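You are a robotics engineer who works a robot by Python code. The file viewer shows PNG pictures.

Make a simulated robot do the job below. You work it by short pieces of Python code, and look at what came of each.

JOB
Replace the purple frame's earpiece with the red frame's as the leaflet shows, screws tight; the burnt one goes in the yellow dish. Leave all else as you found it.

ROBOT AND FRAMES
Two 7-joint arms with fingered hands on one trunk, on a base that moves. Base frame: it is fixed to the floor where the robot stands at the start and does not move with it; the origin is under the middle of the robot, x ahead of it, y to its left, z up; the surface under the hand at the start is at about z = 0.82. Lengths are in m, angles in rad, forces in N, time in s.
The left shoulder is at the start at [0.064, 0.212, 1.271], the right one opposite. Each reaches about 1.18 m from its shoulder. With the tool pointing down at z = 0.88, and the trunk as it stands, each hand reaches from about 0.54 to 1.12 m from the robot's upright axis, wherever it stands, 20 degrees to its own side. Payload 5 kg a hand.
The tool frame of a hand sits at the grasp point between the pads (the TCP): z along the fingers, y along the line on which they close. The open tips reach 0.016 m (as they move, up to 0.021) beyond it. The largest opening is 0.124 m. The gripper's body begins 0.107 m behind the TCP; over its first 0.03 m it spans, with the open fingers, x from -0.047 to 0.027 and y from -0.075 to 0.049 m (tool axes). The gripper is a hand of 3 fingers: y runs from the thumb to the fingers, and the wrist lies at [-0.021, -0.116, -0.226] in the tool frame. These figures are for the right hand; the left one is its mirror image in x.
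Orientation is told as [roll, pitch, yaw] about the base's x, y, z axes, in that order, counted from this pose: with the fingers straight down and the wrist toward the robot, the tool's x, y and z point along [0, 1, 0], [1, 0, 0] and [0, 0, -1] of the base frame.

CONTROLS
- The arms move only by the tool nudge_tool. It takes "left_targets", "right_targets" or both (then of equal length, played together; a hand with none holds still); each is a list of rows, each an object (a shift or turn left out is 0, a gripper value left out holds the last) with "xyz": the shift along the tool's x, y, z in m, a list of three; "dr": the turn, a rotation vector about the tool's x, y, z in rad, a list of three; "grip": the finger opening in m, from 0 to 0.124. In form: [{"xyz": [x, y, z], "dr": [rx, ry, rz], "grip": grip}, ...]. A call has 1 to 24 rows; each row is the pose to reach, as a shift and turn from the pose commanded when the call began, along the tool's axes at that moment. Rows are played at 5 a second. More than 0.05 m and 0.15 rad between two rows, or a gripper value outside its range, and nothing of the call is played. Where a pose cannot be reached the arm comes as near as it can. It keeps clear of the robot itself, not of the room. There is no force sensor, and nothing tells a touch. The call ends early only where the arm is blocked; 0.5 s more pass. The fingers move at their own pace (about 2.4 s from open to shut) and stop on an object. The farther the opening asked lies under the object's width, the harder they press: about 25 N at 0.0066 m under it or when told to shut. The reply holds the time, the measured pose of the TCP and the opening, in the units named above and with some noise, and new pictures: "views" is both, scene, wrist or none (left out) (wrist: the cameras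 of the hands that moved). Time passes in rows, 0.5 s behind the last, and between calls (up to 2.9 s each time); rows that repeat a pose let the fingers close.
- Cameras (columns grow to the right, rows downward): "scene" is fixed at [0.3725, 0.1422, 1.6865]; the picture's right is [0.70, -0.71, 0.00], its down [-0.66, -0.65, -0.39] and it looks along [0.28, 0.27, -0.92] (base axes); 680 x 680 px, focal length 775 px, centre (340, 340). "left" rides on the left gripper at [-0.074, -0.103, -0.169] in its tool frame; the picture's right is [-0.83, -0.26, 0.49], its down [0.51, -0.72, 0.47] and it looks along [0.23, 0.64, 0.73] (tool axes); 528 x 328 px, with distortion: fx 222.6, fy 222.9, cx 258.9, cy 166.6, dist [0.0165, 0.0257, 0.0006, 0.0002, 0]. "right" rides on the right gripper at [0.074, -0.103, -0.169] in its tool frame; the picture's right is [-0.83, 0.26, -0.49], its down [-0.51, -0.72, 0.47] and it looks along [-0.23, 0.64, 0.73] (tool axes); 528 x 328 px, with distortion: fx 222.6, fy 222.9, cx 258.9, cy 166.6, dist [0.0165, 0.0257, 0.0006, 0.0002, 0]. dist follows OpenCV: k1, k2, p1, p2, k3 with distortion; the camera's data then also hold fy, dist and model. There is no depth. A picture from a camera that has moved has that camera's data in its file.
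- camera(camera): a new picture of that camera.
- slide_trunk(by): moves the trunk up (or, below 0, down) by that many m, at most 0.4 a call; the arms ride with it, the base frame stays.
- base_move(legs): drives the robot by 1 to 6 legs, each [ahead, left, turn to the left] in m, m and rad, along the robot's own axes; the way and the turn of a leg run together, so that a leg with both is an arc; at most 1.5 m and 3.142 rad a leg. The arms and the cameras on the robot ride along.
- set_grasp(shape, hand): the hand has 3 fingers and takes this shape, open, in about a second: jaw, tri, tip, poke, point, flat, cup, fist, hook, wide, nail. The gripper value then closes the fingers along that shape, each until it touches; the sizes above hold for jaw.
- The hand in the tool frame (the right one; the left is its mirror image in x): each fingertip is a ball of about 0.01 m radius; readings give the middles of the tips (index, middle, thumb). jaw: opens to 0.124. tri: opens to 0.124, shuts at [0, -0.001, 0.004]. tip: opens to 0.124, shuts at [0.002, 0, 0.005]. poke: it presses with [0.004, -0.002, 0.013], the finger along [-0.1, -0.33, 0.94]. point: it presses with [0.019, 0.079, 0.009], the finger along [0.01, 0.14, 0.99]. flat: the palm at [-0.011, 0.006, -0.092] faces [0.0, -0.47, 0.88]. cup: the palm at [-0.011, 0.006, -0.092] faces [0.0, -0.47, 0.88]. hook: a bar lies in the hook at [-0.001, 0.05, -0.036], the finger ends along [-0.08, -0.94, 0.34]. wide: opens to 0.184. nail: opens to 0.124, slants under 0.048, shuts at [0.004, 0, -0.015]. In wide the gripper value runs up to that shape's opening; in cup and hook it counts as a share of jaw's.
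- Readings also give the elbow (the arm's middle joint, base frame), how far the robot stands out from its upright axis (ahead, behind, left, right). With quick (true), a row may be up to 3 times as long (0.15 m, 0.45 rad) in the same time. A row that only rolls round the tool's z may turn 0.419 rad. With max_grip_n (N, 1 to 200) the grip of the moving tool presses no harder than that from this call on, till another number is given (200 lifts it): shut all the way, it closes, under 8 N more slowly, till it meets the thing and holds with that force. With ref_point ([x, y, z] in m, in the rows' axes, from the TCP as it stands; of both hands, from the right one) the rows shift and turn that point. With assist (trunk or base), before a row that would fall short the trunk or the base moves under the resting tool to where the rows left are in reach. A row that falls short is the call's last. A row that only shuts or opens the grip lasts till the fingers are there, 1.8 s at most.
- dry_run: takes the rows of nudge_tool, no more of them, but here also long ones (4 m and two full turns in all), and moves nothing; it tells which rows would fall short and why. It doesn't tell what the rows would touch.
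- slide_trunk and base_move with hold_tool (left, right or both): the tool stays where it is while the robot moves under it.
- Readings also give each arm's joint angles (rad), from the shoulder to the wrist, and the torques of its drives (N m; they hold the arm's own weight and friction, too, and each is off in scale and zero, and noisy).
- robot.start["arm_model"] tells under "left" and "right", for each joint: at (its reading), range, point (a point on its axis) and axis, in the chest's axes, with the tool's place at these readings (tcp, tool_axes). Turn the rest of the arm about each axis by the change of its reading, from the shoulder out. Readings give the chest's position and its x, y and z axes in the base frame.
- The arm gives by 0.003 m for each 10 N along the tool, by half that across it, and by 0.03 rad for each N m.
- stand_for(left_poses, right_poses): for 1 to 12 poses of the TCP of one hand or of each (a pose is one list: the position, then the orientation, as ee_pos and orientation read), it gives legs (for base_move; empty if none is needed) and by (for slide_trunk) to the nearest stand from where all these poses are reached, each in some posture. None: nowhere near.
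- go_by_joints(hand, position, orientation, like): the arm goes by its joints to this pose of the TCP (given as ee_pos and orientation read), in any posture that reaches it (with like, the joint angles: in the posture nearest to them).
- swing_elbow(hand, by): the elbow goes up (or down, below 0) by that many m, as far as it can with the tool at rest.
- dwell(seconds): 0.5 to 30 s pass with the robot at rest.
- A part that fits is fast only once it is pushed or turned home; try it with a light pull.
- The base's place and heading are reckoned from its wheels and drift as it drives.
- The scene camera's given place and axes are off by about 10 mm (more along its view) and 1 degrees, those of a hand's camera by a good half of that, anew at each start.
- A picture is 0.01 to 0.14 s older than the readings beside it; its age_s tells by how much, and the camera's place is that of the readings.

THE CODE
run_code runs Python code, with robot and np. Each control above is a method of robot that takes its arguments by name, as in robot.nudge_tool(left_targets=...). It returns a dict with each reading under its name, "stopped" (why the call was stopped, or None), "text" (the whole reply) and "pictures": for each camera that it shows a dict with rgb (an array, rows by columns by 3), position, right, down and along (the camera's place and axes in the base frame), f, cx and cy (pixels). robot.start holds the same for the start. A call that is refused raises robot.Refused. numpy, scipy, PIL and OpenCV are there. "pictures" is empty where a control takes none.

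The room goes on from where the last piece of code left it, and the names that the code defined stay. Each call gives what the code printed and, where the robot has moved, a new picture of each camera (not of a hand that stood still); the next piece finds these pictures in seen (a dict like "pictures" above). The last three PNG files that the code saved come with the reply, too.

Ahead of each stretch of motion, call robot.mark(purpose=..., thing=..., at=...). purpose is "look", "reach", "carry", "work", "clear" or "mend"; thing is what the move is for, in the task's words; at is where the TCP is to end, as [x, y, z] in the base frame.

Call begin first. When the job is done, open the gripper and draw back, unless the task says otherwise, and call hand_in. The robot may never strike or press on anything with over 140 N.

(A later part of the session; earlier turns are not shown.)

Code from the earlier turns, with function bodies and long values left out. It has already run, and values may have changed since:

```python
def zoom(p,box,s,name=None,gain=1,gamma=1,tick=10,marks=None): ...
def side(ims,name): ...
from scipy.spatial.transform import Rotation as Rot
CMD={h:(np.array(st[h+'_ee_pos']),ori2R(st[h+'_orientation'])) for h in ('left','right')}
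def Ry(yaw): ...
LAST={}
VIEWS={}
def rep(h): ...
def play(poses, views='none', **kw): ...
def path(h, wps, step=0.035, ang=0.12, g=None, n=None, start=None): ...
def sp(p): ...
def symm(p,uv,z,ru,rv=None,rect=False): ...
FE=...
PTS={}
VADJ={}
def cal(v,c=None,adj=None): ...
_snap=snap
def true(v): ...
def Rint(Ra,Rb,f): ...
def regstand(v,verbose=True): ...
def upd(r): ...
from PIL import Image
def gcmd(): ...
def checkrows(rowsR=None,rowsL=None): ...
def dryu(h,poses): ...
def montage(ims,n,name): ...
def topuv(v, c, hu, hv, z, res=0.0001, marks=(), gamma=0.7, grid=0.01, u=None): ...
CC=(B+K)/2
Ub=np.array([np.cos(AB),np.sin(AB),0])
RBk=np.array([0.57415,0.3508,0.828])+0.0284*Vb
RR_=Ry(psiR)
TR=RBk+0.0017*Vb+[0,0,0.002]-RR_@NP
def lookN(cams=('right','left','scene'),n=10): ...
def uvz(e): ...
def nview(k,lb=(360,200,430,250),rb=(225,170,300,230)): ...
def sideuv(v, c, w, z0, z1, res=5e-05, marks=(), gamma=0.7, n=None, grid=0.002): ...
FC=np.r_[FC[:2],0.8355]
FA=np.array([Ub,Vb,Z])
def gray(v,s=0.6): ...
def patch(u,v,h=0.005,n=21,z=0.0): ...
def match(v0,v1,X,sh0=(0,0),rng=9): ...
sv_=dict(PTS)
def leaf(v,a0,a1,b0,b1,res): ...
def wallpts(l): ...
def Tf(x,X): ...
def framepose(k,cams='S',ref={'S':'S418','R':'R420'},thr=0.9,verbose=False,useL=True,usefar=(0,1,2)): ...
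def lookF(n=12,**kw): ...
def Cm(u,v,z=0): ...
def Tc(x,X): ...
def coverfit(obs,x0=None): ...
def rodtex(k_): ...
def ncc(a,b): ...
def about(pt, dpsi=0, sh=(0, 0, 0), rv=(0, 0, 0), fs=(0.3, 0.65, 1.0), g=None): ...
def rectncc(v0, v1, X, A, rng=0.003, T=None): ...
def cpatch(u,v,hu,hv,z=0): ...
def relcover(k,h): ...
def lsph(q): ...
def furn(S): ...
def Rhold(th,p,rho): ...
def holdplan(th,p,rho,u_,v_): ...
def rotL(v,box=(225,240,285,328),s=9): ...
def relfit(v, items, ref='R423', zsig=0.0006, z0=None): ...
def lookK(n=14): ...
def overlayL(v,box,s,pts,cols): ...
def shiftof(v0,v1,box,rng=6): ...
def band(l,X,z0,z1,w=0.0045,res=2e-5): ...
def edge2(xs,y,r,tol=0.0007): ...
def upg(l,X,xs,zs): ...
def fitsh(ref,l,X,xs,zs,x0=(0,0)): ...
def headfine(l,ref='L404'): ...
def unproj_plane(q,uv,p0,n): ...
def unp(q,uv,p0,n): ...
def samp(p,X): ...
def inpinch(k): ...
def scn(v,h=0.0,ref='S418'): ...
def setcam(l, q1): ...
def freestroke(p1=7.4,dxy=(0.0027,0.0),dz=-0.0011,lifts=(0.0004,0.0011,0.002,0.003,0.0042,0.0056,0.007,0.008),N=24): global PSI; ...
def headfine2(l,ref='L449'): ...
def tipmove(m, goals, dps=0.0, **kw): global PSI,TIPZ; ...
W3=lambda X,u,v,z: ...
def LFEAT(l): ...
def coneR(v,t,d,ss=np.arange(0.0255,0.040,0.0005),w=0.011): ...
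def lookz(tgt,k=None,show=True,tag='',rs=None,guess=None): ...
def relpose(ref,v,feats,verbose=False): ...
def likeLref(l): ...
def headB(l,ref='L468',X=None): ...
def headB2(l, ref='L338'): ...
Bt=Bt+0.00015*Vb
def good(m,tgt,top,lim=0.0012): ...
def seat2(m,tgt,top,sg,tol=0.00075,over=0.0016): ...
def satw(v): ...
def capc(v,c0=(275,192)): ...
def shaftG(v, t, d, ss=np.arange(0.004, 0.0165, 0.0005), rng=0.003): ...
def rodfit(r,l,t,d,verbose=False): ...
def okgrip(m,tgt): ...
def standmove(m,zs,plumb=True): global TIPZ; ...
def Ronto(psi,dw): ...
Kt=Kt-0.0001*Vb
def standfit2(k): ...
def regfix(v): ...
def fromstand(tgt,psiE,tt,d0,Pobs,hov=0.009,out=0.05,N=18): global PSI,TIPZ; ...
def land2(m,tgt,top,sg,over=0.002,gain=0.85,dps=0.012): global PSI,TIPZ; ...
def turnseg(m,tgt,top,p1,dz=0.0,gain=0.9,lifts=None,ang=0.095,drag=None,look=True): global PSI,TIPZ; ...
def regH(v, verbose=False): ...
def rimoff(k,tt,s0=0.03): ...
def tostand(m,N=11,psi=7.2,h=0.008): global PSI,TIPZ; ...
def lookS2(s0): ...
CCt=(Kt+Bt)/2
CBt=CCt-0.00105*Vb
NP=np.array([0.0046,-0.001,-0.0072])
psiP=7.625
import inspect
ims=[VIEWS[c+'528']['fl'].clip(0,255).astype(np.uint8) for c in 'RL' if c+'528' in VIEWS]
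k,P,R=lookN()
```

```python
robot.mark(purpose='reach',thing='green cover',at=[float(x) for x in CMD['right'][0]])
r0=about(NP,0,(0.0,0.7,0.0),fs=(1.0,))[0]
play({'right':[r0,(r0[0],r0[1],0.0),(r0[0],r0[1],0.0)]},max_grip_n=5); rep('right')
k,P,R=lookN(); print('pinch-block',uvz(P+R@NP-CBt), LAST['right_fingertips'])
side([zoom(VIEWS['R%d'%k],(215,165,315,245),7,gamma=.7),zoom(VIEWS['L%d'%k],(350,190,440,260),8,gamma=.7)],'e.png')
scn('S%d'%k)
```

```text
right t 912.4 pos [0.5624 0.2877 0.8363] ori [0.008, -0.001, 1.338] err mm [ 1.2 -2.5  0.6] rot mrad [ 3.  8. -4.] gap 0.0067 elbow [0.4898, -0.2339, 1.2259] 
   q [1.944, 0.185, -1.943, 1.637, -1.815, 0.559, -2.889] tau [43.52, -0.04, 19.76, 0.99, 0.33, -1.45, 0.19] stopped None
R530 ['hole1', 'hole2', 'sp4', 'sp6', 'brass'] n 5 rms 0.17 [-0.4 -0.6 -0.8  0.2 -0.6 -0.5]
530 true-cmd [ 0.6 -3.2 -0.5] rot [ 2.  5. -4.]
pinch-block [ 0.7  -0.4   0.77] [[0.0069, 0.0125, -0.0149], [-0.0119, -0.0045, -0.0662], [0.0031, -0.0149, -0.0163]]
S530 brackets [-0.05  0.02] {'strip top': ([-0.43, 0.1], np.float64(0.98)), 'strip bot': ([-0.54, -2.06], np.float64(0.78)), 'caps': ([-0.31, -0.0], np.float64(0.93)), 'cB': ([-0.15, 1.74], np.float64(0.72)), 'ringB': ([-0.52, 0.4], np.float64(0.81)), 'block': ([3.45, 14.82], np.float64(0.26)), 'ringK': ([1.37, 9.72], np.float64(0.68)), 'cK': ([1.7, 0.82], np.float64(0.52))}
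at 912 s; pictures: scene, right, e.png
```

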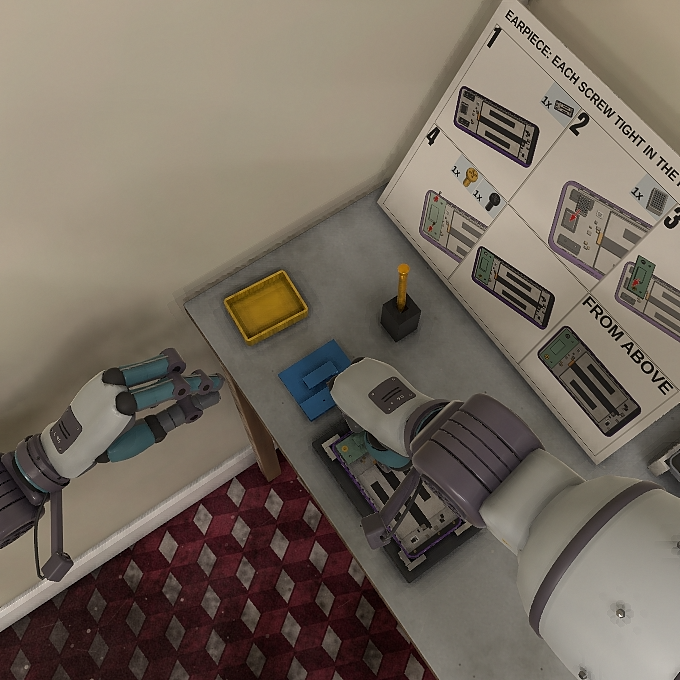

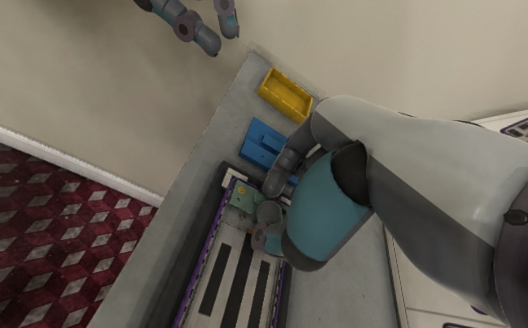

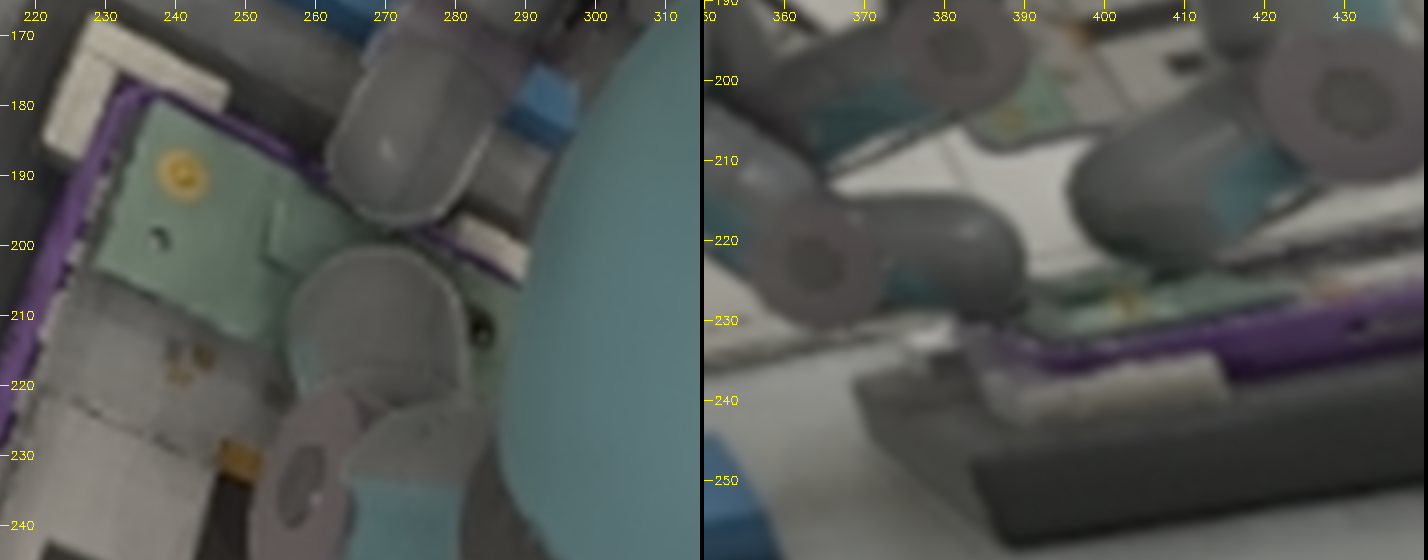

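```python
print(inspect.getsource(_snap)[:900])
k,P,R=lookN(n=14); print('pinch-block',uvz(P+R@NP-CBt), LAST['t'],LAST['right_fingertips'],LAST['right_finger_gap'])
montage([zoom(VIEWS['R%d'%j],(222,172,302,232),8,gamma=.7) for j in (529,k)]+[zoom(VIEWS['L%d'%j],(375,212,428,252),12,gamma=.7) for j in (529,k)],2,'e.png')
relcover(k,0)
```

```text
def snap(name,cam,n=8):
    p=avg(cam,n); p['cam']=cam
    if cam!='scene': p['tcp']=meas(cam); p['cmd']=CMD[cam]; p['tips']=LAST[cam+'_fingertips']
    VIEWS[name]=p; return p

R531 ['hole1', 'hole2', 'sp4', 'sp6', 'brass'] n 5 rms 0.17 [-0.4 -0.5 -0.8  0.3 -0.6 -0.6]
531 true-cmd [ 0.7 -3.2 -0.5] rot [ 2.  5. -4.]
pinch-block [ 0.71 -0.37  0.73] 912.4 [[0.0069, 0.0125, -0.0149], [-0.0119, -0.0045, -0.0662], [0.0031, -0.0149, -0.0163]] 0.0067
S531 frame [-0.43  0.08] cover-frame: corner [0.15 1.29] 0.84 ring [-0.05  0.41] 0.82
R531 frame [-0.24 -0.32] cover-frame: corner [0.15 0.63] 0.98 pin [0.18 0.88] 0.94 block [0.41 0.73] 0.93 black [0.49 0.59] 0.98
at 912 s; pictures: e.png
```

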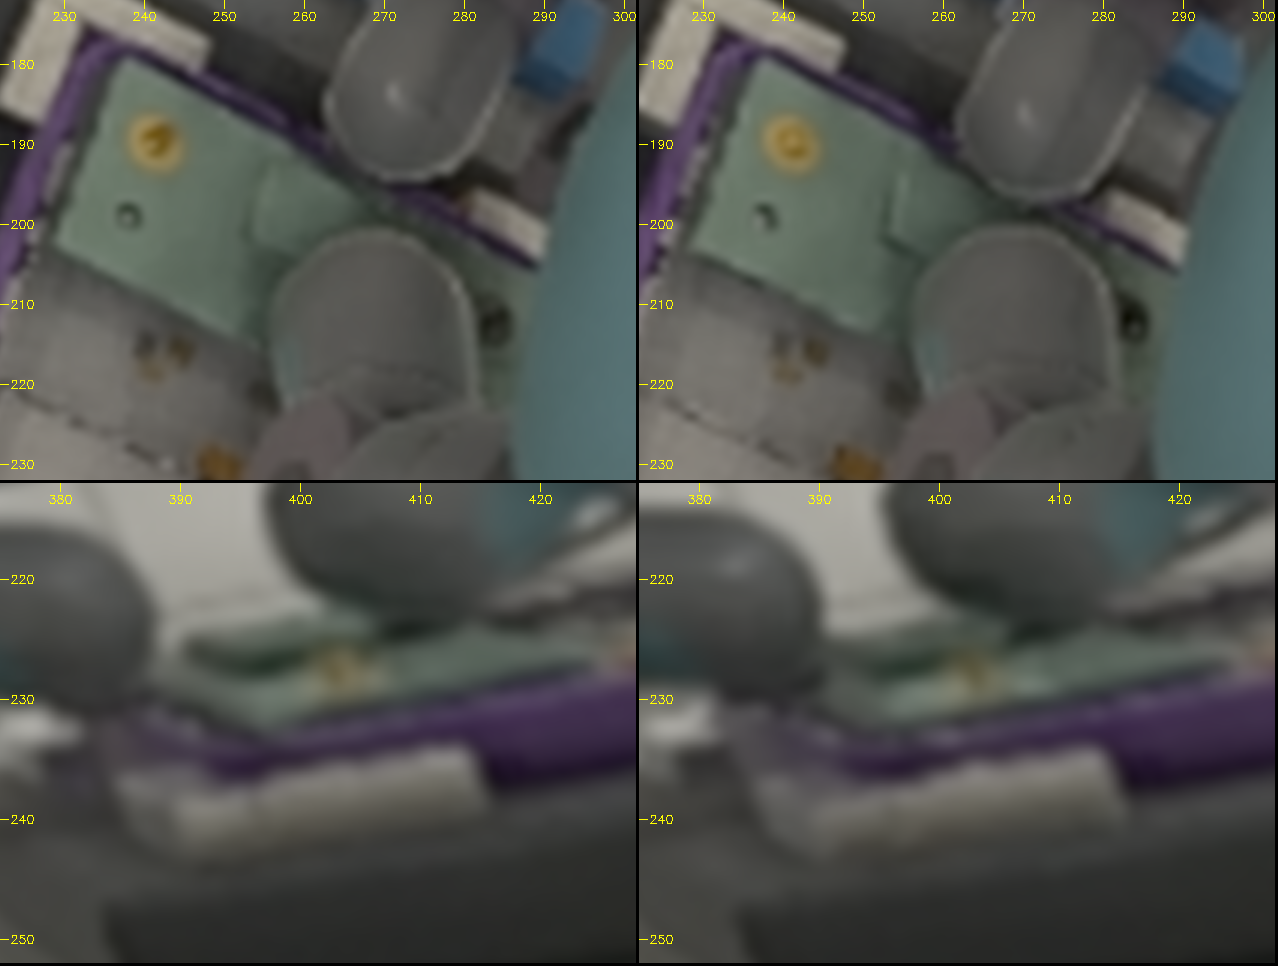

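```python
r=robot.camera(camera='right'); print(r.keys()); print(r['text'][:900])
for j in range(419,436):
    v='R%d'%j
    if v in VIEWS: p=VIEWS[v]; print(v,p['log']['t'],np.round(p['tcp'][0],4),p['log']['right_finger_gap'],p['tips'], np.round(true(v)[0],4))
```

```text
dict_keys(['stopped', 'text', 'taken', 'pictures'])
taken
R419 675.9 [0.6939 0.3538 0.9192] 0.1174 [[-0.0001, 0.0699, 0.0029], [-0.0118, -0.0038, -0.0584], [-0.0001, -0.0677, 0.0043]] [0.6934 0.3556 0.9174]
R420 679.0 [0.5639 0.2875 0.8566] 0.0184 [[0.0064, 0.015, -0.0157], [-0.0133, -0.0046, -0.0578], [0.0032, -0.0194, -0.0182]] [0.5624 0.2873 0.8543]
R421 679.9 [0.5619 0.2874 0.8414] 0.0196 [[0.0051, 0.0198, -0.0149], [-0.0129, -0.0039, -0.0561], [0.004, -0.0218, -0.0155]] [0.5613 0.2876 0.8408]
R422 681.1 [0.5632 0.2888 0.8379] 0.0144 [[0.0049, 0.0178, -0.0143], [-0.013, -0.0046, -0.0567], [0.0031, -0.0182, -0.0165]] [0.5622 0.2883 0.8366]
R423 681.7 [0.5628 0.2859 0.8367] 0.014 [[0.0049, 0.0178, -0.0143], [-0.0121, -0.0041, -0.0559], [0.0031, -0.0182, -0.0165]] [0.5621 0.2864 0.8352]
R424 683.2 [0.5632 0.2863 0.8362] 0.009 [[0.0046, 0.0146, -0.0143], [-0.0135, -0.0037, -0.065], [0.0028, -0.0163, -0.0161]] [0.5629 0.2889 0.8324]
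R425 684.3 [0.5624 0.2879 0.8394] 0.0057 [[0.006, 0.0112, -0.0157], [-0.013, -0.0027, -0.0691], [0.0024, -0.0152, -0.0155]] [0.5616 0.2884 0.8379]
R426 686.1 [0.5631 0.288  0.8537] 0.0047 [[0.0062, 0.0117, -0.0144], [-0.0133, -0.0017, -0.0708], [0.0024, -0.0152, -0.0155]] [0.5623 0.2884 0.8522]
R427 687.2 [0.5628 0.2867 0.8469] 0.0047 [[0.0062, 0.0117, -0.0144], [-0.0133, -0.0017, -0.0708], [0.0024, -0.0152, -0.0155]] [0.562  0.2871 0.8454]
R428 688.5 [0.5622 0.2873 0.8417] 0.0047 [[0.0062, 0.0117, -0.0144], [-0.0133, -0.0017, -0.0708], [0.0025, -0.0145, -0.0164]] [0.5615 0.2878 0.8402]
R429 690.4 [0.5624 0.287  0.8456] 0.0045 [[0.0062, 0.0117, -0.0144], [-0.0133, -0.0017, -0.0708], [0.0025, -0.0145, -0.0164]] [0.5616 0.2874 0.844 ]
R430 691.8 [0.5643 0.2864 0.8461] 0.0045 [[0.0062, 0.0117, -0.0144], [-0.0133, -0.0017, -0.0708], [0.0039, -0.0146, -0.0161]] [0.5635 0.2869 0.8446]
R431 693.0 [0.5634 0.2871 0.8457] 0.0045 [[0.0062, 0.0117, -0.0144], [-0.0133, -0.0017, -0.0708], [0.0027, -0.0146, -0.016]] [0.5626 0.2876 0.8441]
R432 694.5 [0.5623 0.2865 0.8465] 0.0045 [[0.0062, 0.0117, -0.0144], [-0.0133, -0.0017, -0.0708], [0.0027, -0.0146, -0.016]] [0.5616 0.287  0.845 ]
R433 695.2 [0.5614 0.2853 0.8442] 0.0045 [[0.0062, 0.0117, -0.0144], [-0.0133, -0.0017, -0.0708], [0.0027, -0.0146, -0.016]] [0.5606 0.2858 0.8427]
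R434 695.8 [0.5633 0.2852 0.8438] 0.0045 [[0.0062, 0.0117, -0.0144], [-0.0133, -0.0017, -0.0708], [0.0043, -0.0148, -0.0165]] [0.5625 0.2857 0.8423]
R435 696.9 [0.563  0.2868 0.839 ] 0.0045 [[0.0062, 0.0117, -0.0144], [-0.0133, -0.0017, -0.0708], [0.0043, -0.0148, -0.0165]] [0.5622 0.2872 0.8374]
at 912 s; pictures: none, as the robot has not moved
```

```python
upd(robot.dwell(seconds=0.6)); print(LAST['right_finger_gap'],LAST['right_fingertips'])
robot.mark(purpose='carry',thing='green cover',at=[float(x) for x in CMD['right'][0]+[0,0,0.0055]])
play({'right':about(NP,0,(-0.2,-0.1,5.5),fs=(0.15,0.33,0.55,0.78,1.0))}); rep('right')
for n_ in('brass','black','pinb','pink'): PTS.pop(n_,None)
k,P,R=lookN(n=14); print('pinch-block',uvz(P+R@NP-CBt), LAST['t'],LAST['right_fingertips'],LAST['right_finger_gap'])
montage([zoom(VIEWS['R%d'%j],(222,172,302,232),8,gamma=.7) for j in (531,k)]+[zoom(VIEWS['L%d'%j],(375,212,428,252),12,gamma=.7) for j in (531,k)],2,'e.png')
scn('S%d'%k)
```

```text
0.0066 [[0.0069, 0.0125, -0.0149], [-0.0122, -0.0038, -0.0693], [0.0031, -0.0149, -0.0163]]
right t 914.3 pos [0.5622 0.2882 0.8406] ori [0.008, -0.001, 1.34] err mm [ 1.2 -2.  -0.6] rot mrad [ 3.  8. -2.] gap 0.0062 elbow [0.488, -0.2362, 1.2312] 
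   q [1.95, 0.187, -1.939, 1.644, -1.81, 0.564, -2.887] tau [43.73, -0.09, 20.26, -0.13, 0.41, -0.93, 0.24] stopped None
R532 ['hole1', 'sp4', 'sp6'] n 3 rms 0.14 [-0.3  0.4 -1.1 -0.1 -0.1  0.1]
532 true-cmd [ 0.5 -1.7 -1.6] rot [ 1.  6. -2.]
pinch-block [0.04 1.   5.13] 914.3 [[0.0069, 0.0125, -0.0149], [-0.0122, -0.0038, -0.0693], [0.0026, -0.0148, -0.0173]] 0.0062
S532 brackets [-0.04  0.04] {'strip top': ([-0.44, 0.08], np.float64(0.98)), 'strip bot': ([-0.6, -0.82], np.float64(0.77)), 'caps': ([-0.34, -0.12], np.float64(0.96)), 'cB': ([-0.03, 3.72], np.float64(0.82)), 'ringB': ([-0.74, 0.8], np.float64(0.61)), 'block': ([16.14, 9.54], np.float64(0.26)), 'ringK': ([-5.01, 12.16], np.float64(0.51)), 'cK': ([-1.1, -2.97], np.float64(0.55))}
at 915 s; pictures: scene, right, e.png
```

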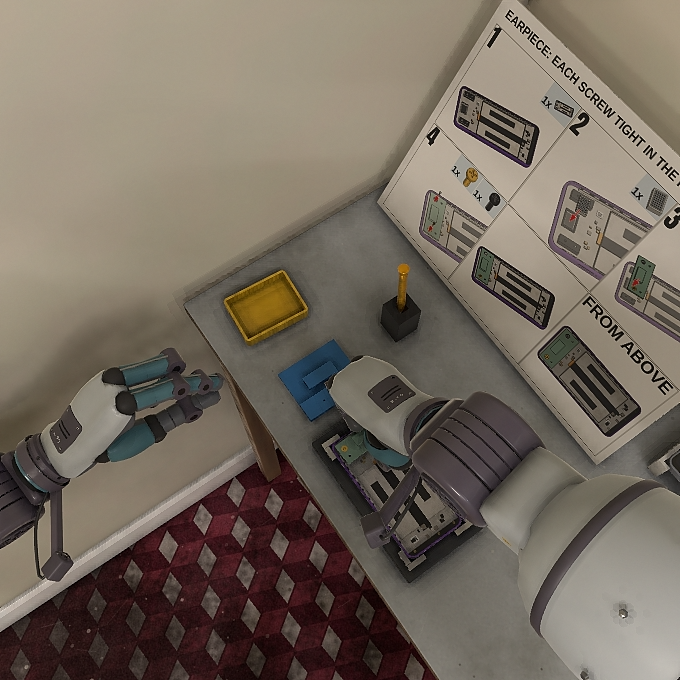

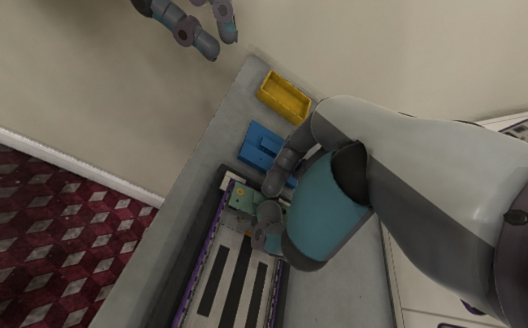

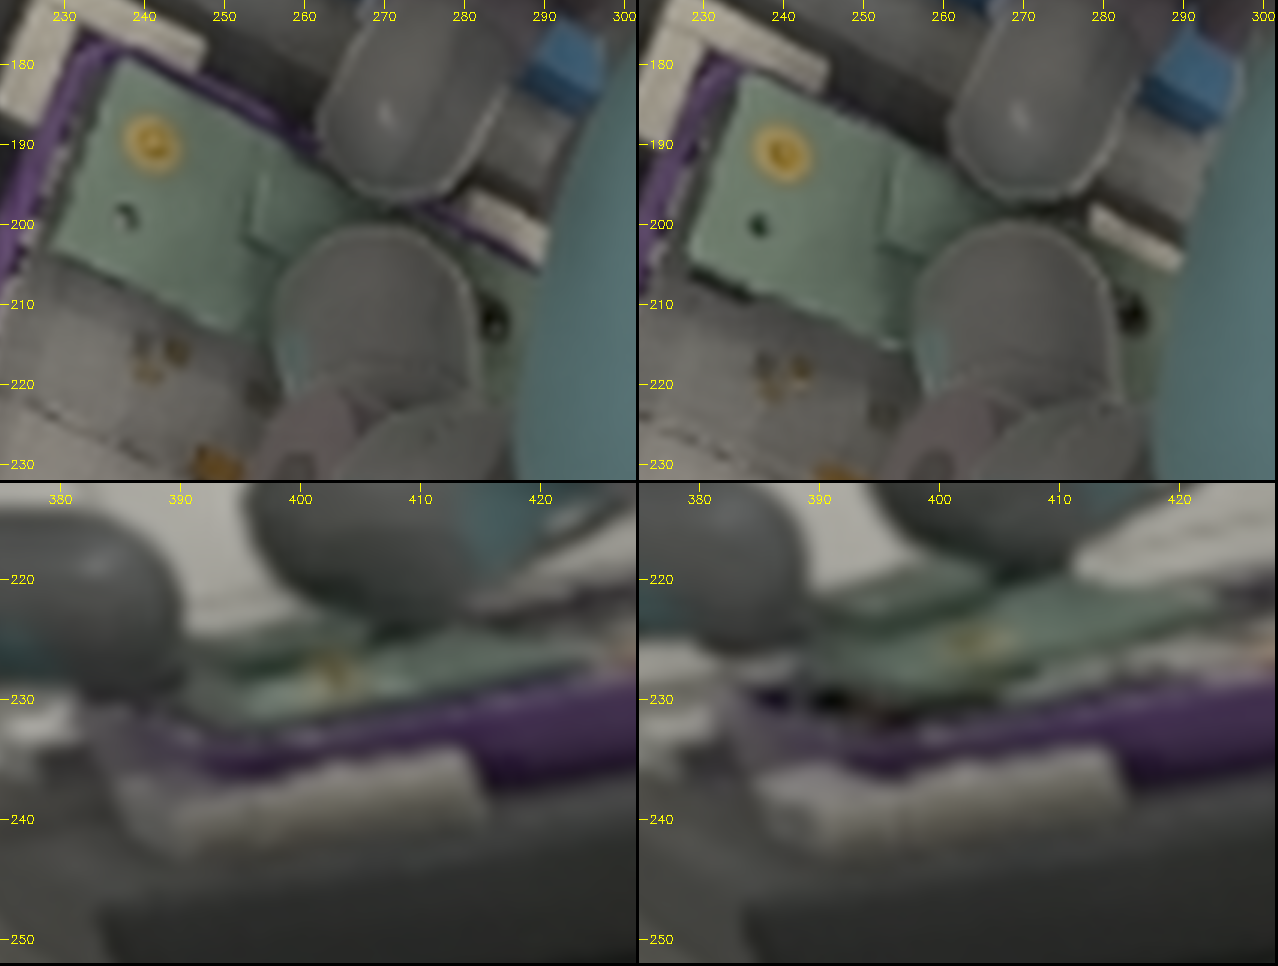

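```python
print(FE)
for j in (529,531,532): VADJ['L%d'%j]=VADJ['L422'].copy(); regstand('L%d'%j)
for nm,box in dict(wall=(392,233,425,243),brk=(386,235,416,244),wall2=(430,222,470,235),ring=(398,222,409,232)).items(): print(nm,shiftof('L531','L532',box))
a=[sideuv('L%d'%j,Bt,0.026,-0.007,0.014,res=5e-5) for j in (529,532)]
montage(a,1,'a.png')
montage([zoom(VIEWS['S%d'%j],(328,425,378,475),12,gamma=.7) for j in (529,532)],2,'b.png')
```

```text
{'brass': (0.839, 0.005), 'black': (0.839, 0.005), 'pinb': (0.839, 0.0035), 'pink': (0.839, 0.0035), 'hole1': (0.826, 0.0035), 'hole2': (0.826, 0.0035), 'sp1': (0.818, 0.004), 'sp2': (0.818, 0.004), 'sp3': (0.818, 0.004), 'sp4': (0.818, 0.004), 'sp5': (0.818, 0.004), 'sp6': (0.818, 0.004), 'strA': (0.834, 0.0075, 0.028), 'strB': (0.834, 0.0075, 0.028), 'drvtop': None}
L529 44 rms 0.46 [0.1 1.6 0.2 0.1 0.1 0.3]
L531 44 rms 0.44 [ 0.1  1.3  0.8  0.1 -0.1  0.3]
L532 44 rms 0.45 [ 0.1  1.2  0.7  0.1 -0.1  0.3]
wall (array([ 0.16, -0.25]), np.float64(0.971))
brk (array([ 0.17, -0.36]), np.float64(0.912))
wall2 (array([-0.65, -0.08]), np.float64(0.981))
ring (array([-0.86, -3.73]), np.float64(0.813))
at 915 s; pictures: a.png, b.png
```

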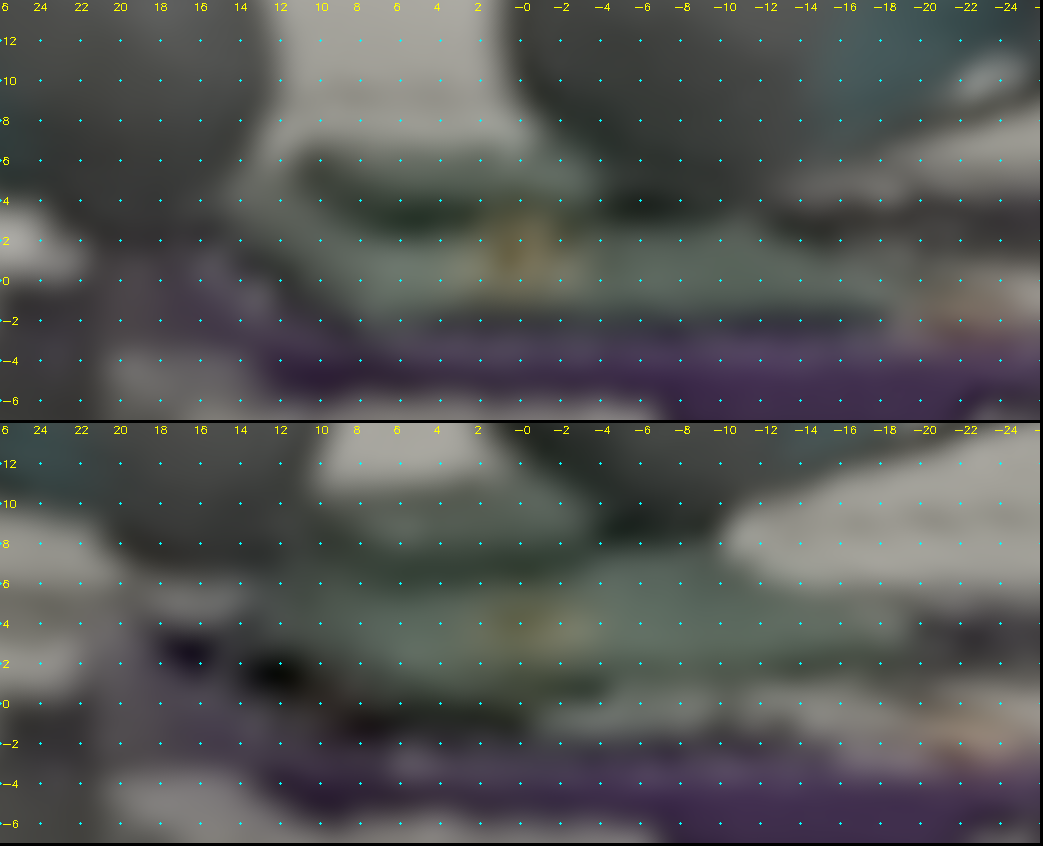

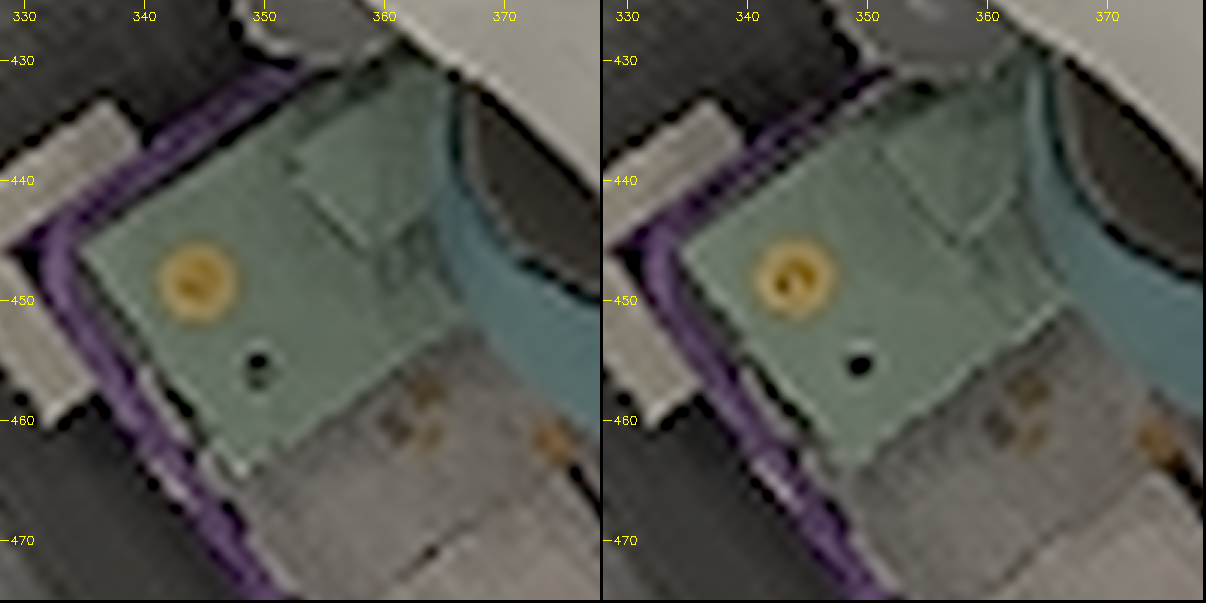

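```python
print(TR,RR_, Rot.from_matrix(RR_@Ry(7.53).T).as_rotvec())
robot.mark(purpose='carry',thing='green cover',at=[float(x) for x in CMD['right'][0]+[0,0,0.016]])
play({'right':about(NP,0,(0,0,16),fs=(0.1,0.25,0.5,0.78,1.0))}); rep('right')
k,P,R=lookN(n=14); print('pinch-block',uvz(P+R@NP-CBt), LAST['t'],LAST['right_fingertips'],LAST['right_finger_gap'])
VADJ['L%d'%k]=VADJ['L422'].copy(); regstand('L%d'%k)
montage([zoom(VIEWS['R%d'%j],(215,172,302,242),7,gamma=.7) for j in (532,k)]+[zoom(VIEWS['L%d'%j],(367,195,428,244),10,gamma=.7) for j in (532,k)],2,'e.png')
scn('S%d'%k)
```

```text
[0.5838 0.3799 0.8228] [[-0.948   0.3183  0.    ]
 [ 0.3183  0.948   0.    ]
 [ 0.      0.     -1.    ]] [0. 0. 0.]
right t 916.9 pos [0.5618 0.289  0.8573] ori [0.008, -0.001, 1.338] err mm [ 0.8 -1.2  0.1] rot mrad [ 3.  8. -4.] gap 0.0061 elbow [0.4904, -0.2388, 1.2389] 
   q [1.969, 0.194, -1.925, 1.662, -1.796, 0.579, -2.885] tau [43.02, -0.05, 19.59, -0.54, 0.29, -0.88, 0.28] stopped None
R533 ['hole1', 'sp4', 'sp6'] n 3 rms 0.06 [-0.1  0.3 -2.4 -0.2 -0.1 -0.1]
533 true-cmd [-0.2 -1.4 -2.3] rot [ 1.  6. -2.]
pinch-block [-0.69  1.15 20.47] 916.9 [[0.0069, 0.0125, -0.0149], [-0.0122, -0.0038, -0.0693], [0.0028, -0.0146, -0.0164]] 0.0061
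L533 44 rms 0.43 [ 0.1  1.2  0.7  0.1 -0.1  0.3]
S533 brackets [-0.1   0.11] {'strip top': ([-0.41, 0.01], np.float64(0.98)), 'strip bot': ([-0.5, -0.74], np.float64(0.78)), 'caps': ([-0.28, -0.47], np.float64(0.92)), 'cB': ([-2.63, 1.82], np.float64(0.51)), 'ringB': ([-1.93, -0.22], np.float64(0.24)), 'block': ([-3.17, 4.49], np.float64(0.1)), 'ringK': ([-1.39, 7.76], np.float64(0.22)), 'cK': ([2.02, -0.27], np.float64(0.53))}
at 917 s; pictures: scene, right, e.png
```

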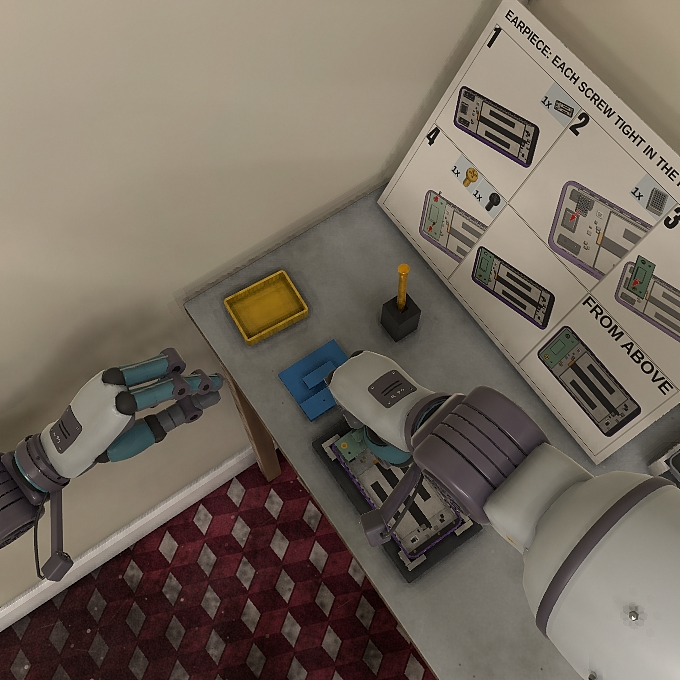

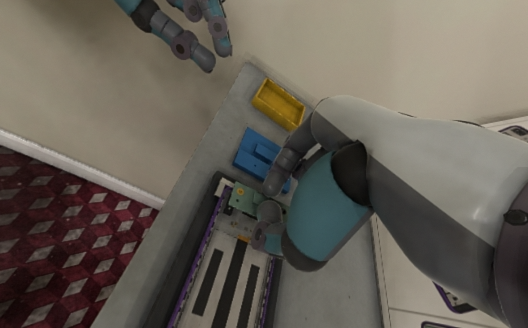

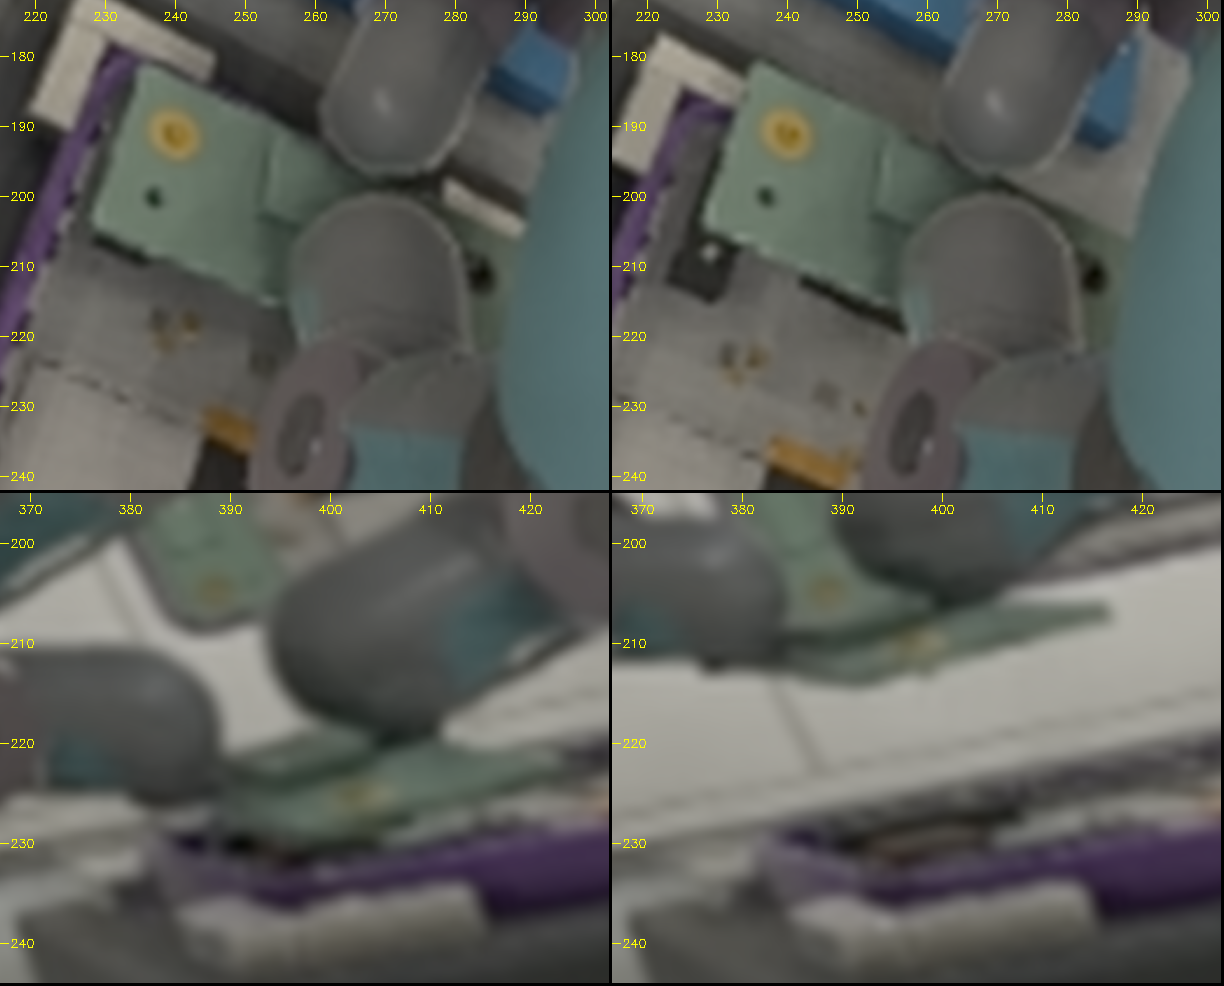

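```python
def feat(v,uv,z,r): 
    q=cal(v); sp(VIEWS[v]); q['spl']=VIEWS[v]['spl']; return symm(q,np.array(uv,float),z,r)
zc=0.8417+0.0195
fr=feat('R533',(239.7,191.0),zc,0.005); fp=feat('R533',(237,200),zc,0.003); 
print(fr,fp)
side([zoom(VIEWS['S533'],(328,420,378,470),12,gamma=.7),zoom(VIEWS['R533'],(222,175,292,225),12,gamma=.7)],'a.png')
Image.fromarray(topuv('S418',RBk,0.045,0.045,0.828,res=1e-4,u=Ub,grid=0.01)).save('b.png')
Image.fromarray(sideuv('L533',RBk,0.045,-0.012,0.012,res=8e-5,grid=0.004)).save('c.png')
```

```text
[239.9096 191.095 ] [236.9971 200.1149]
at 917 s; pictures: a.png, b.png, c.png
```

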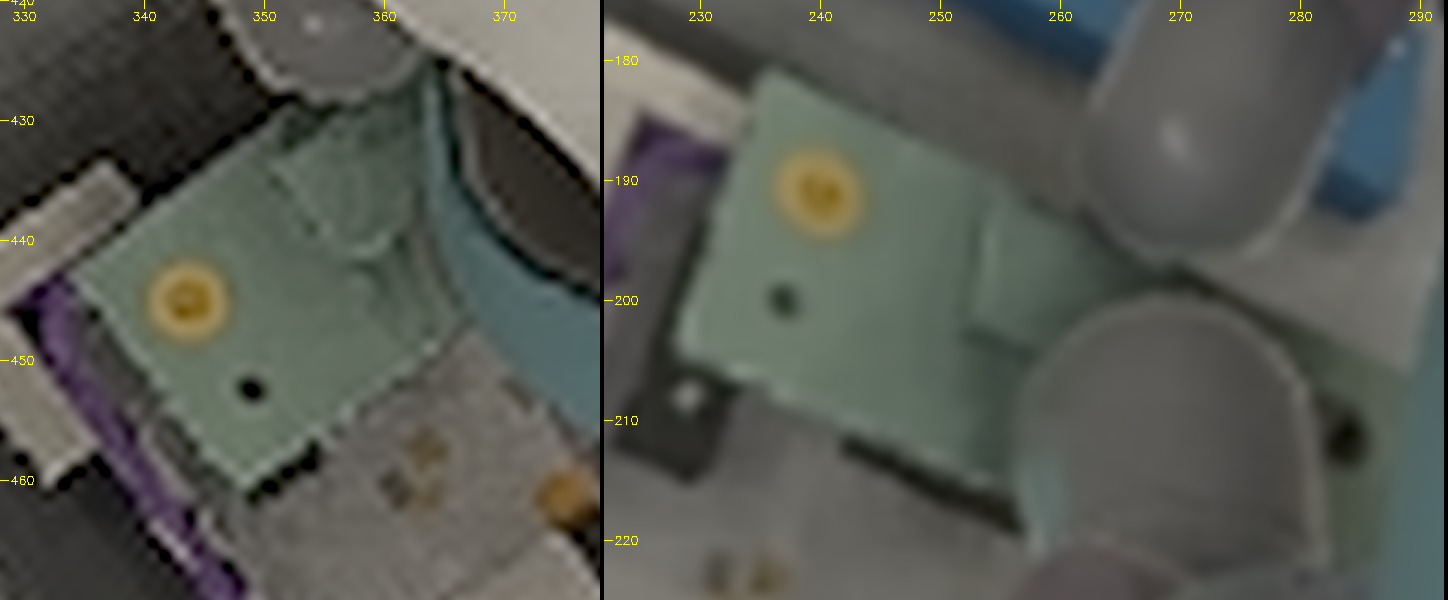

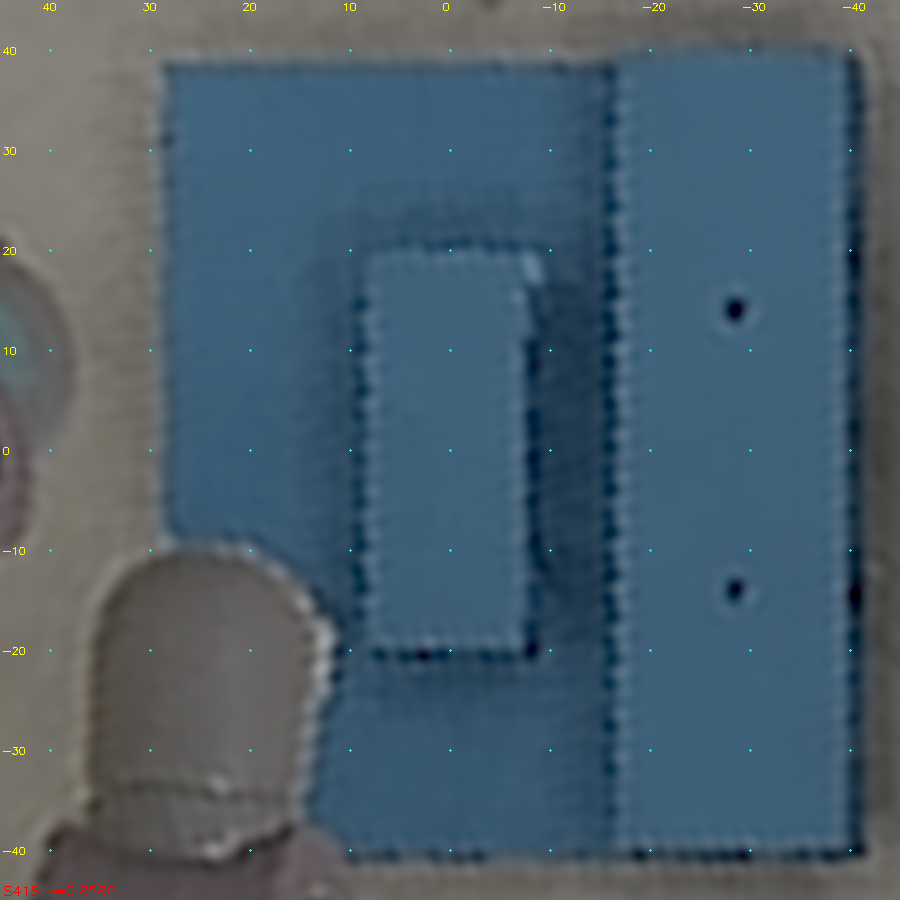

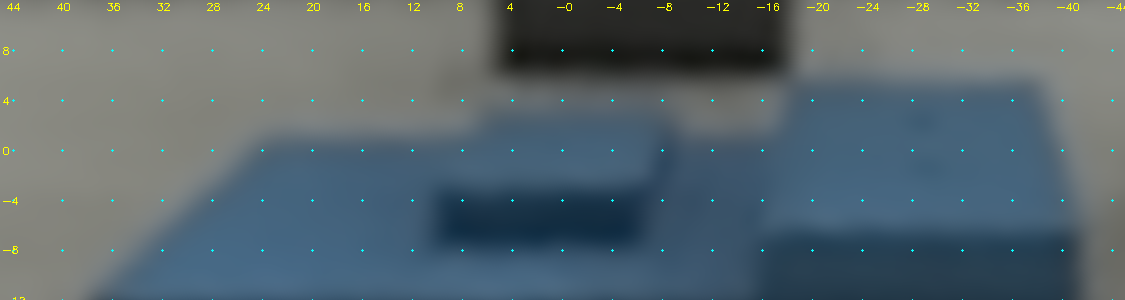

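```python
fs_=feat('S533',(343.6,445.0),zc,0.005); fsp=feat('S533',(348.9,452.5),zc,0.003); fk=feat('R533',(283.8,211.5),zc,0.003); print(fs_,fsp,fk)
obs=[('R533',(-24,0,0),fr,1),('R533',(-24,-10,0),fp,1),('R533',(24,0,0),fk,0.6),('R533',(-31,9.4,0),(235.3,180.3),.4),('R533',(-31,-16.7,0),(227.7,204.8),.4),('S533',(-24,0,0),fs_,1),('S533',(-24,-10,0),fsp,1),('L533',(-24,0,0),(397.5,210.5),.6)]
x=coverfit(obs,np.array([0,0,.02,0,0,0]))
P,R=true('R533'); Rc=Rot.from_rotvec(x[3:]@FA).as_matrix()
print('cover centre in tool',np.round(R.T@(Tc(x,CC)-P)*1e3,2),'axes',np.round(R.T@Rc@FA.T,3))
print(FA)
```

```text
[343.6642 445.1058] [348.9599 452.4427] [283.6952 211.5786]
cover [-2.2 -0.  21.2] [-0.011 -0.065  0.008] [0.1, 0.1, 0.1, 0.2, -0.0, -0.1, 0.3, -0.1, 0.1, -0.5, -0.1, 0.2, -0.0, 0.2, -0.3, 0.1]
cover centre in tool [ 5.64 -1.09 -7.87] axes [[-0.996  0.052  0.072]
 [ 0.053  0.999  0.007]
 [-0.071  0.011 -0.997]]
[[ 0.9826 -0.1859  0.    ]
 [ 0.1859  0.9826 -0.    ]
 [ 0.      0.      1.    ]]
at 917 s; pictures: none, as the robot has not moved
```

```python
CT=R.T@(Tc(x,CC)-P); RCT=R.T@Rc       # cover centre and attitude in the tool
eP=P-CMD['right'][0]; eR=R@CMD['right'][1].T
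def coverpose(C,yaw,tilt=(0,0)):
    Rw=Rot.from_rotvec(np.array([tilt[0],tilt[1],yaw])@FA).as_matrix(); Rt=Rw@RCT.T; return C-Rt@CT-eP, eR.T@Rt
CR=W3(RBk,0,2.5,1.2)
P1,R1=coverpose(CR+[0,0,0.007],-0.085); P0,R0=CMD['right']
mid=(P0+P1)/2; mid[2]=P0[2]-0.001
rows=path('right',[(mid,Rint(R0,R1,.55)),(P1+[0,0,0.008]-0.08*np.r_[(P1-P0)[:2],0],Rint(R0,R1,.95)),(P1,R1)],step=0.012,ang=0.04)
print(len(rows),P1); checkrows(rowsR=[(a,b) for a,b,_ in rows]); print(dryu('right',rows))
```

```text
11 [0.5853 0.382  0.8302]
hands 0.101 room R [0.097 0.303 0.008] L [0.027 0.587 0.071] err 0.000 0.000 end R [ 1.95 -0.02 -1.97  1.39 -1.67  0.51 -2.86  1.23] L [-0.26  0.63  0.26  2.05  0.42  0.42  0.47  0.95]
every row is in reach
at 917 s; pictures: scene
```

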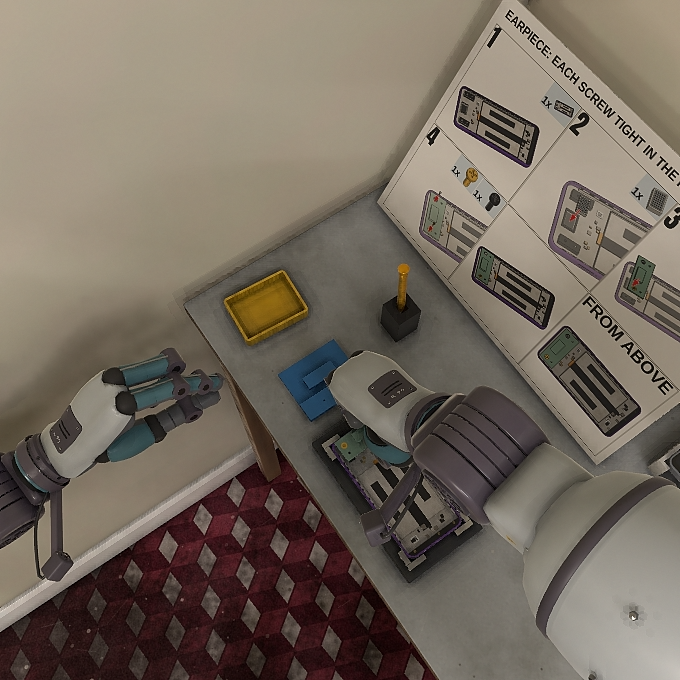

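```python
robot.mark(purpose='carry',thing='green cover',at=[float(v) for v in P1])
rows=path('right',[(mid,Rint(R0,R1,.55)),(P1+[0,0,0.008]-0.08*np.r_[(P1-P0)[:2],0],Rint(R0,R1,.95)),(P1,R1)],step=0.012,ang=0.04,n=13)
play({'right':rows}); rep('right')
k,P,R=lookN(n=14); VADJ['L%d'%k]=VADJ['L422'].copy(); regstand('L%d'%k)
print('cover-target',uvz(P+R@CT-CR),np.round(FA@Rot.from_matrix(R@RCT).as_rotvec(),3),LAST['right_finger_gap'])
side([zoom(VIEWS['R%d'%k],(205,160,305,250),7,gamma=.7),zoom(VIEWS['S%d'%k],(275,335,365,425),7,gamma=.7)],'a.png')
Image.fromarray(sideuv('L%d'%k,RBk,0.045,-0.012,0.022,res=8e-5,grid=0.004)).save('c.png')
```

```text
right t 919.9 pos [0.5859 0.38   0.831 ] ori [0.071, -0.008, 1.248] err mm [ 0.6 -2.   0.8] rot mrad [ 2.  5. -0.] gap 0.0057 elbow [0.4872, -0.1508, 1.2025] 
   q [1.899, 0.009, -1.897, 1.403, -1.724, 0.576, -2.875] tau [44.3, -1.37, 18.34, -0.62, 0.14, -1.25, 0.43] stopped None
Traceback (most recent call last):
  File "code289", line 13, in look3
    for c in cams: snap(c[0].upper()+'%d'%k,c,n)
                   ~~~~^^^^^^^^^^^^^^^^^^^^^^^^^
  File "code250", line 11, in snap
    if cam!='scene': p['position']=np.array(p['position'])+OFF; p['log']=LOG[-1]; setpose(p)
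                                                                                  ~~~~~~~^^^
  File "code19", line 16, in setpose
    s=sources(p); ks=('ee','cam','fk'); P=np.mean([s[k][0] for k in ks],0); R=Rot.from_matrix([s[k][1] for k in ks]).mean().as_matrix()
  File "code19", line 9, in sources
    F=fk(h,l[h+'_joint angles'],l['chest position'],l['chest axes'])
TypeError: 'numpy.ndarray' object is not callable
at 920 s; pictures: scene, right
```

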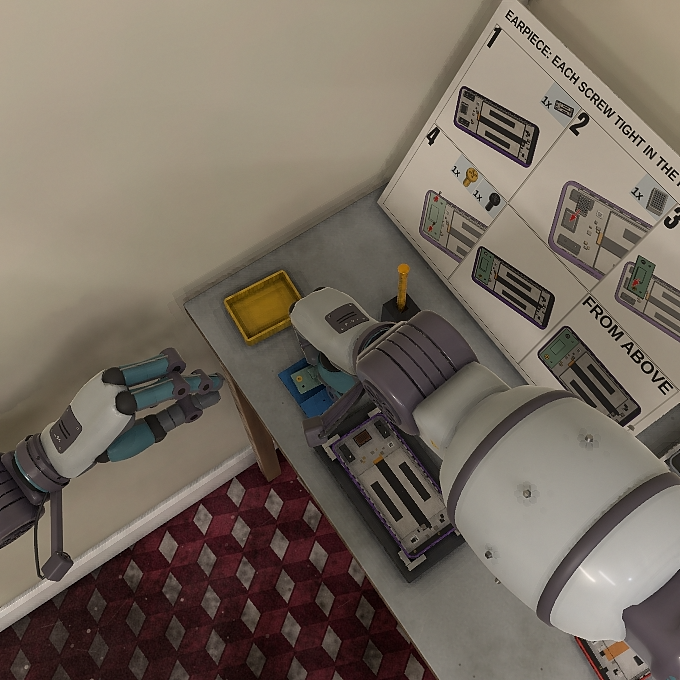

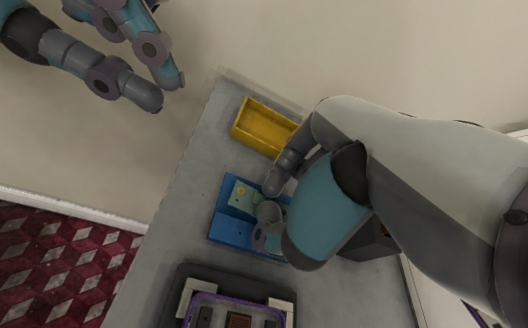

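```python
import linecache,re,ast
SRC={k_:''.join(v_[2]) for k_,v_ in linecache.cache.items() if k_.startswith('code') and len(v_)>2}
print(len(SRC))
def finddef(name):
    out=[]
    for k_ in sorted(SRC,key=lambda s:int(s[4:])):
        try: T_=ast.parse(SRC[k_])
        except: continue
        for n_ in T_.body:
            if isinstance(n_,ast.FunctionDef) and n_.name==name: out.append((k_,ast.get_source_segment(SRC[k_],n_)))
            if isinstance(n_,ast.Assign) and any(isinstance(t_,ast.Name) and t_.id==name for tt_ in n_.targets for t_ in ast.walk(tt_)): out.append((k_,ast.get_source_segment(SRC[k_],n_)))
    return out
for d_ in finddef('fk'): print(d_[0],d_[1][:600])
import dis,types
def gl(co):
    s={i.argval for i in dis.get_instructions(co) if i.opname in('LOAD_GLOBAL','LOAD_NAME')}
    for c in co.co_consts:
        if isinstance(c,types.CodeType): s|=gl(c)
    return s
used={}
for k_,v_ in list(globals().items()):
    if isinstance(v_,types.FunctionType) and v_.__code__.co_filename.startswith('code'):
        for g_ in gl(v_.__code__): used.setdefault(g_,[]).append(k_)
for n_ in ['fr','fp','fs_','fsp','x','obs','feat','mid','rows','P0','R0','P1','R1','a','box','nm','zc','eP','eR','Rc','r0','CT','RCT','CR','P','R','k','r','v','p','j','names','s','ims','n','time','re','dis']:
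    if n_ in used: print(n_,used[n_])
print(sorted(k_ for k_ in used if len(k_)<=3))
```

```text
563
code4 def fk(h,q,cp=None,cA=None,full=False):
    m=AM[h]; cp=np.array(st['chest position'] if cp is None else cp); C=np.array(st['chest axes'] if cA is None else cA).T
    R=np.eye(3);t=np.zeros(3);pts=[];axs=[]
    for i in range(7):
        a=np.array(m['axis'][i]);a=a/np.linalg.norm(a);p=np.array(m['point'][i])
        pts.append(cp+C@(R@p+t));axs.append(C@R@a)
        Ri=cv2.Rodrigues(a*(q[i]-m['at'][i]))[0]
        t=R@(p-Ri@p)+t; R=R@Ri
    P=cp+C@(R@np.array(m['tcp'])+t); Rt=C@R@np.array(m['tool_axes']).T
    return (P,Rt,np.array(pts),np.array(axs)) if full else (P,Rt)
code559 fk=feat('R533',(283.8,211.5),zc,0.003)
P0 ['trial']
eP ['coverpose']
eR ['coverpose']
CT ['coverpose']
RCT ['coverpose']
dis ['gl']
['AL', 'AM', 'AXS', 'B', 'B0_', 'Bt', 'CAL', 'CC', 'CMD', 'CN', 'CT', 'Cm', 'DIR', 'DOT', 'Dof', 'F0', 'FA', 'FC', 'FE', 'FI', 'FP', 'FRM', 'GAM', 'GP', 'GP2', 'GPs', 'H0', 'HH', 'K', 'K0_', 'Kn', 'Kt', 'L7', 'LN', 'LOG', 'LP', 'LR', 'LT_', 'Lb', 'N0', 'NS', 'NV', 'O0', 'OB', 'OBS', 'OFF', 'P0', 'PLs', 'PNT', 'PSI', 'PTS', 'Pc', 'Pl', 'Qof', 'R00', 'RCT', 'RL', 'RO', 'Rd', 'Rdn', 'Rl', 'Rof', 'Rot', 'Rv', 'Ry', 'SRC', 'SRn', 'ST', 'ST2', 'SW', 'SW2', 'TG', 'TIP', 'Tc', 'Tf', 'U', 'Ub', 'V', 'Vb', 'W', 'WN', 'WP', 'Z', 'abs', 'any', 'ast', 'avg', 'cal', 'cpN', 'cv2', 'd0', 'dS', 'dis', 'eP', 'eR', 'eu', 'fk', 'fkq', 'gl', 'id', 'ik', 'int', 'io', 'jac', 'len', 'lin', 'lk', 'map', 'max', 'min', 'mq', 'nl', 'np', 'onz', 'pl', 'q0', 'qs0', 'rad', 'ray', 'reg', 'rep', 'rik', 'rng', 'row', 'sp', 'str', 'sum', 't0', 'top', 'tp', 'tri', 'unp', 'upd', 'upg', 'upr', 'uv4', 'uvz', 'wik', 'zip', 'zm']
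at 920 s; pictures: none, as the robot has not moved
```

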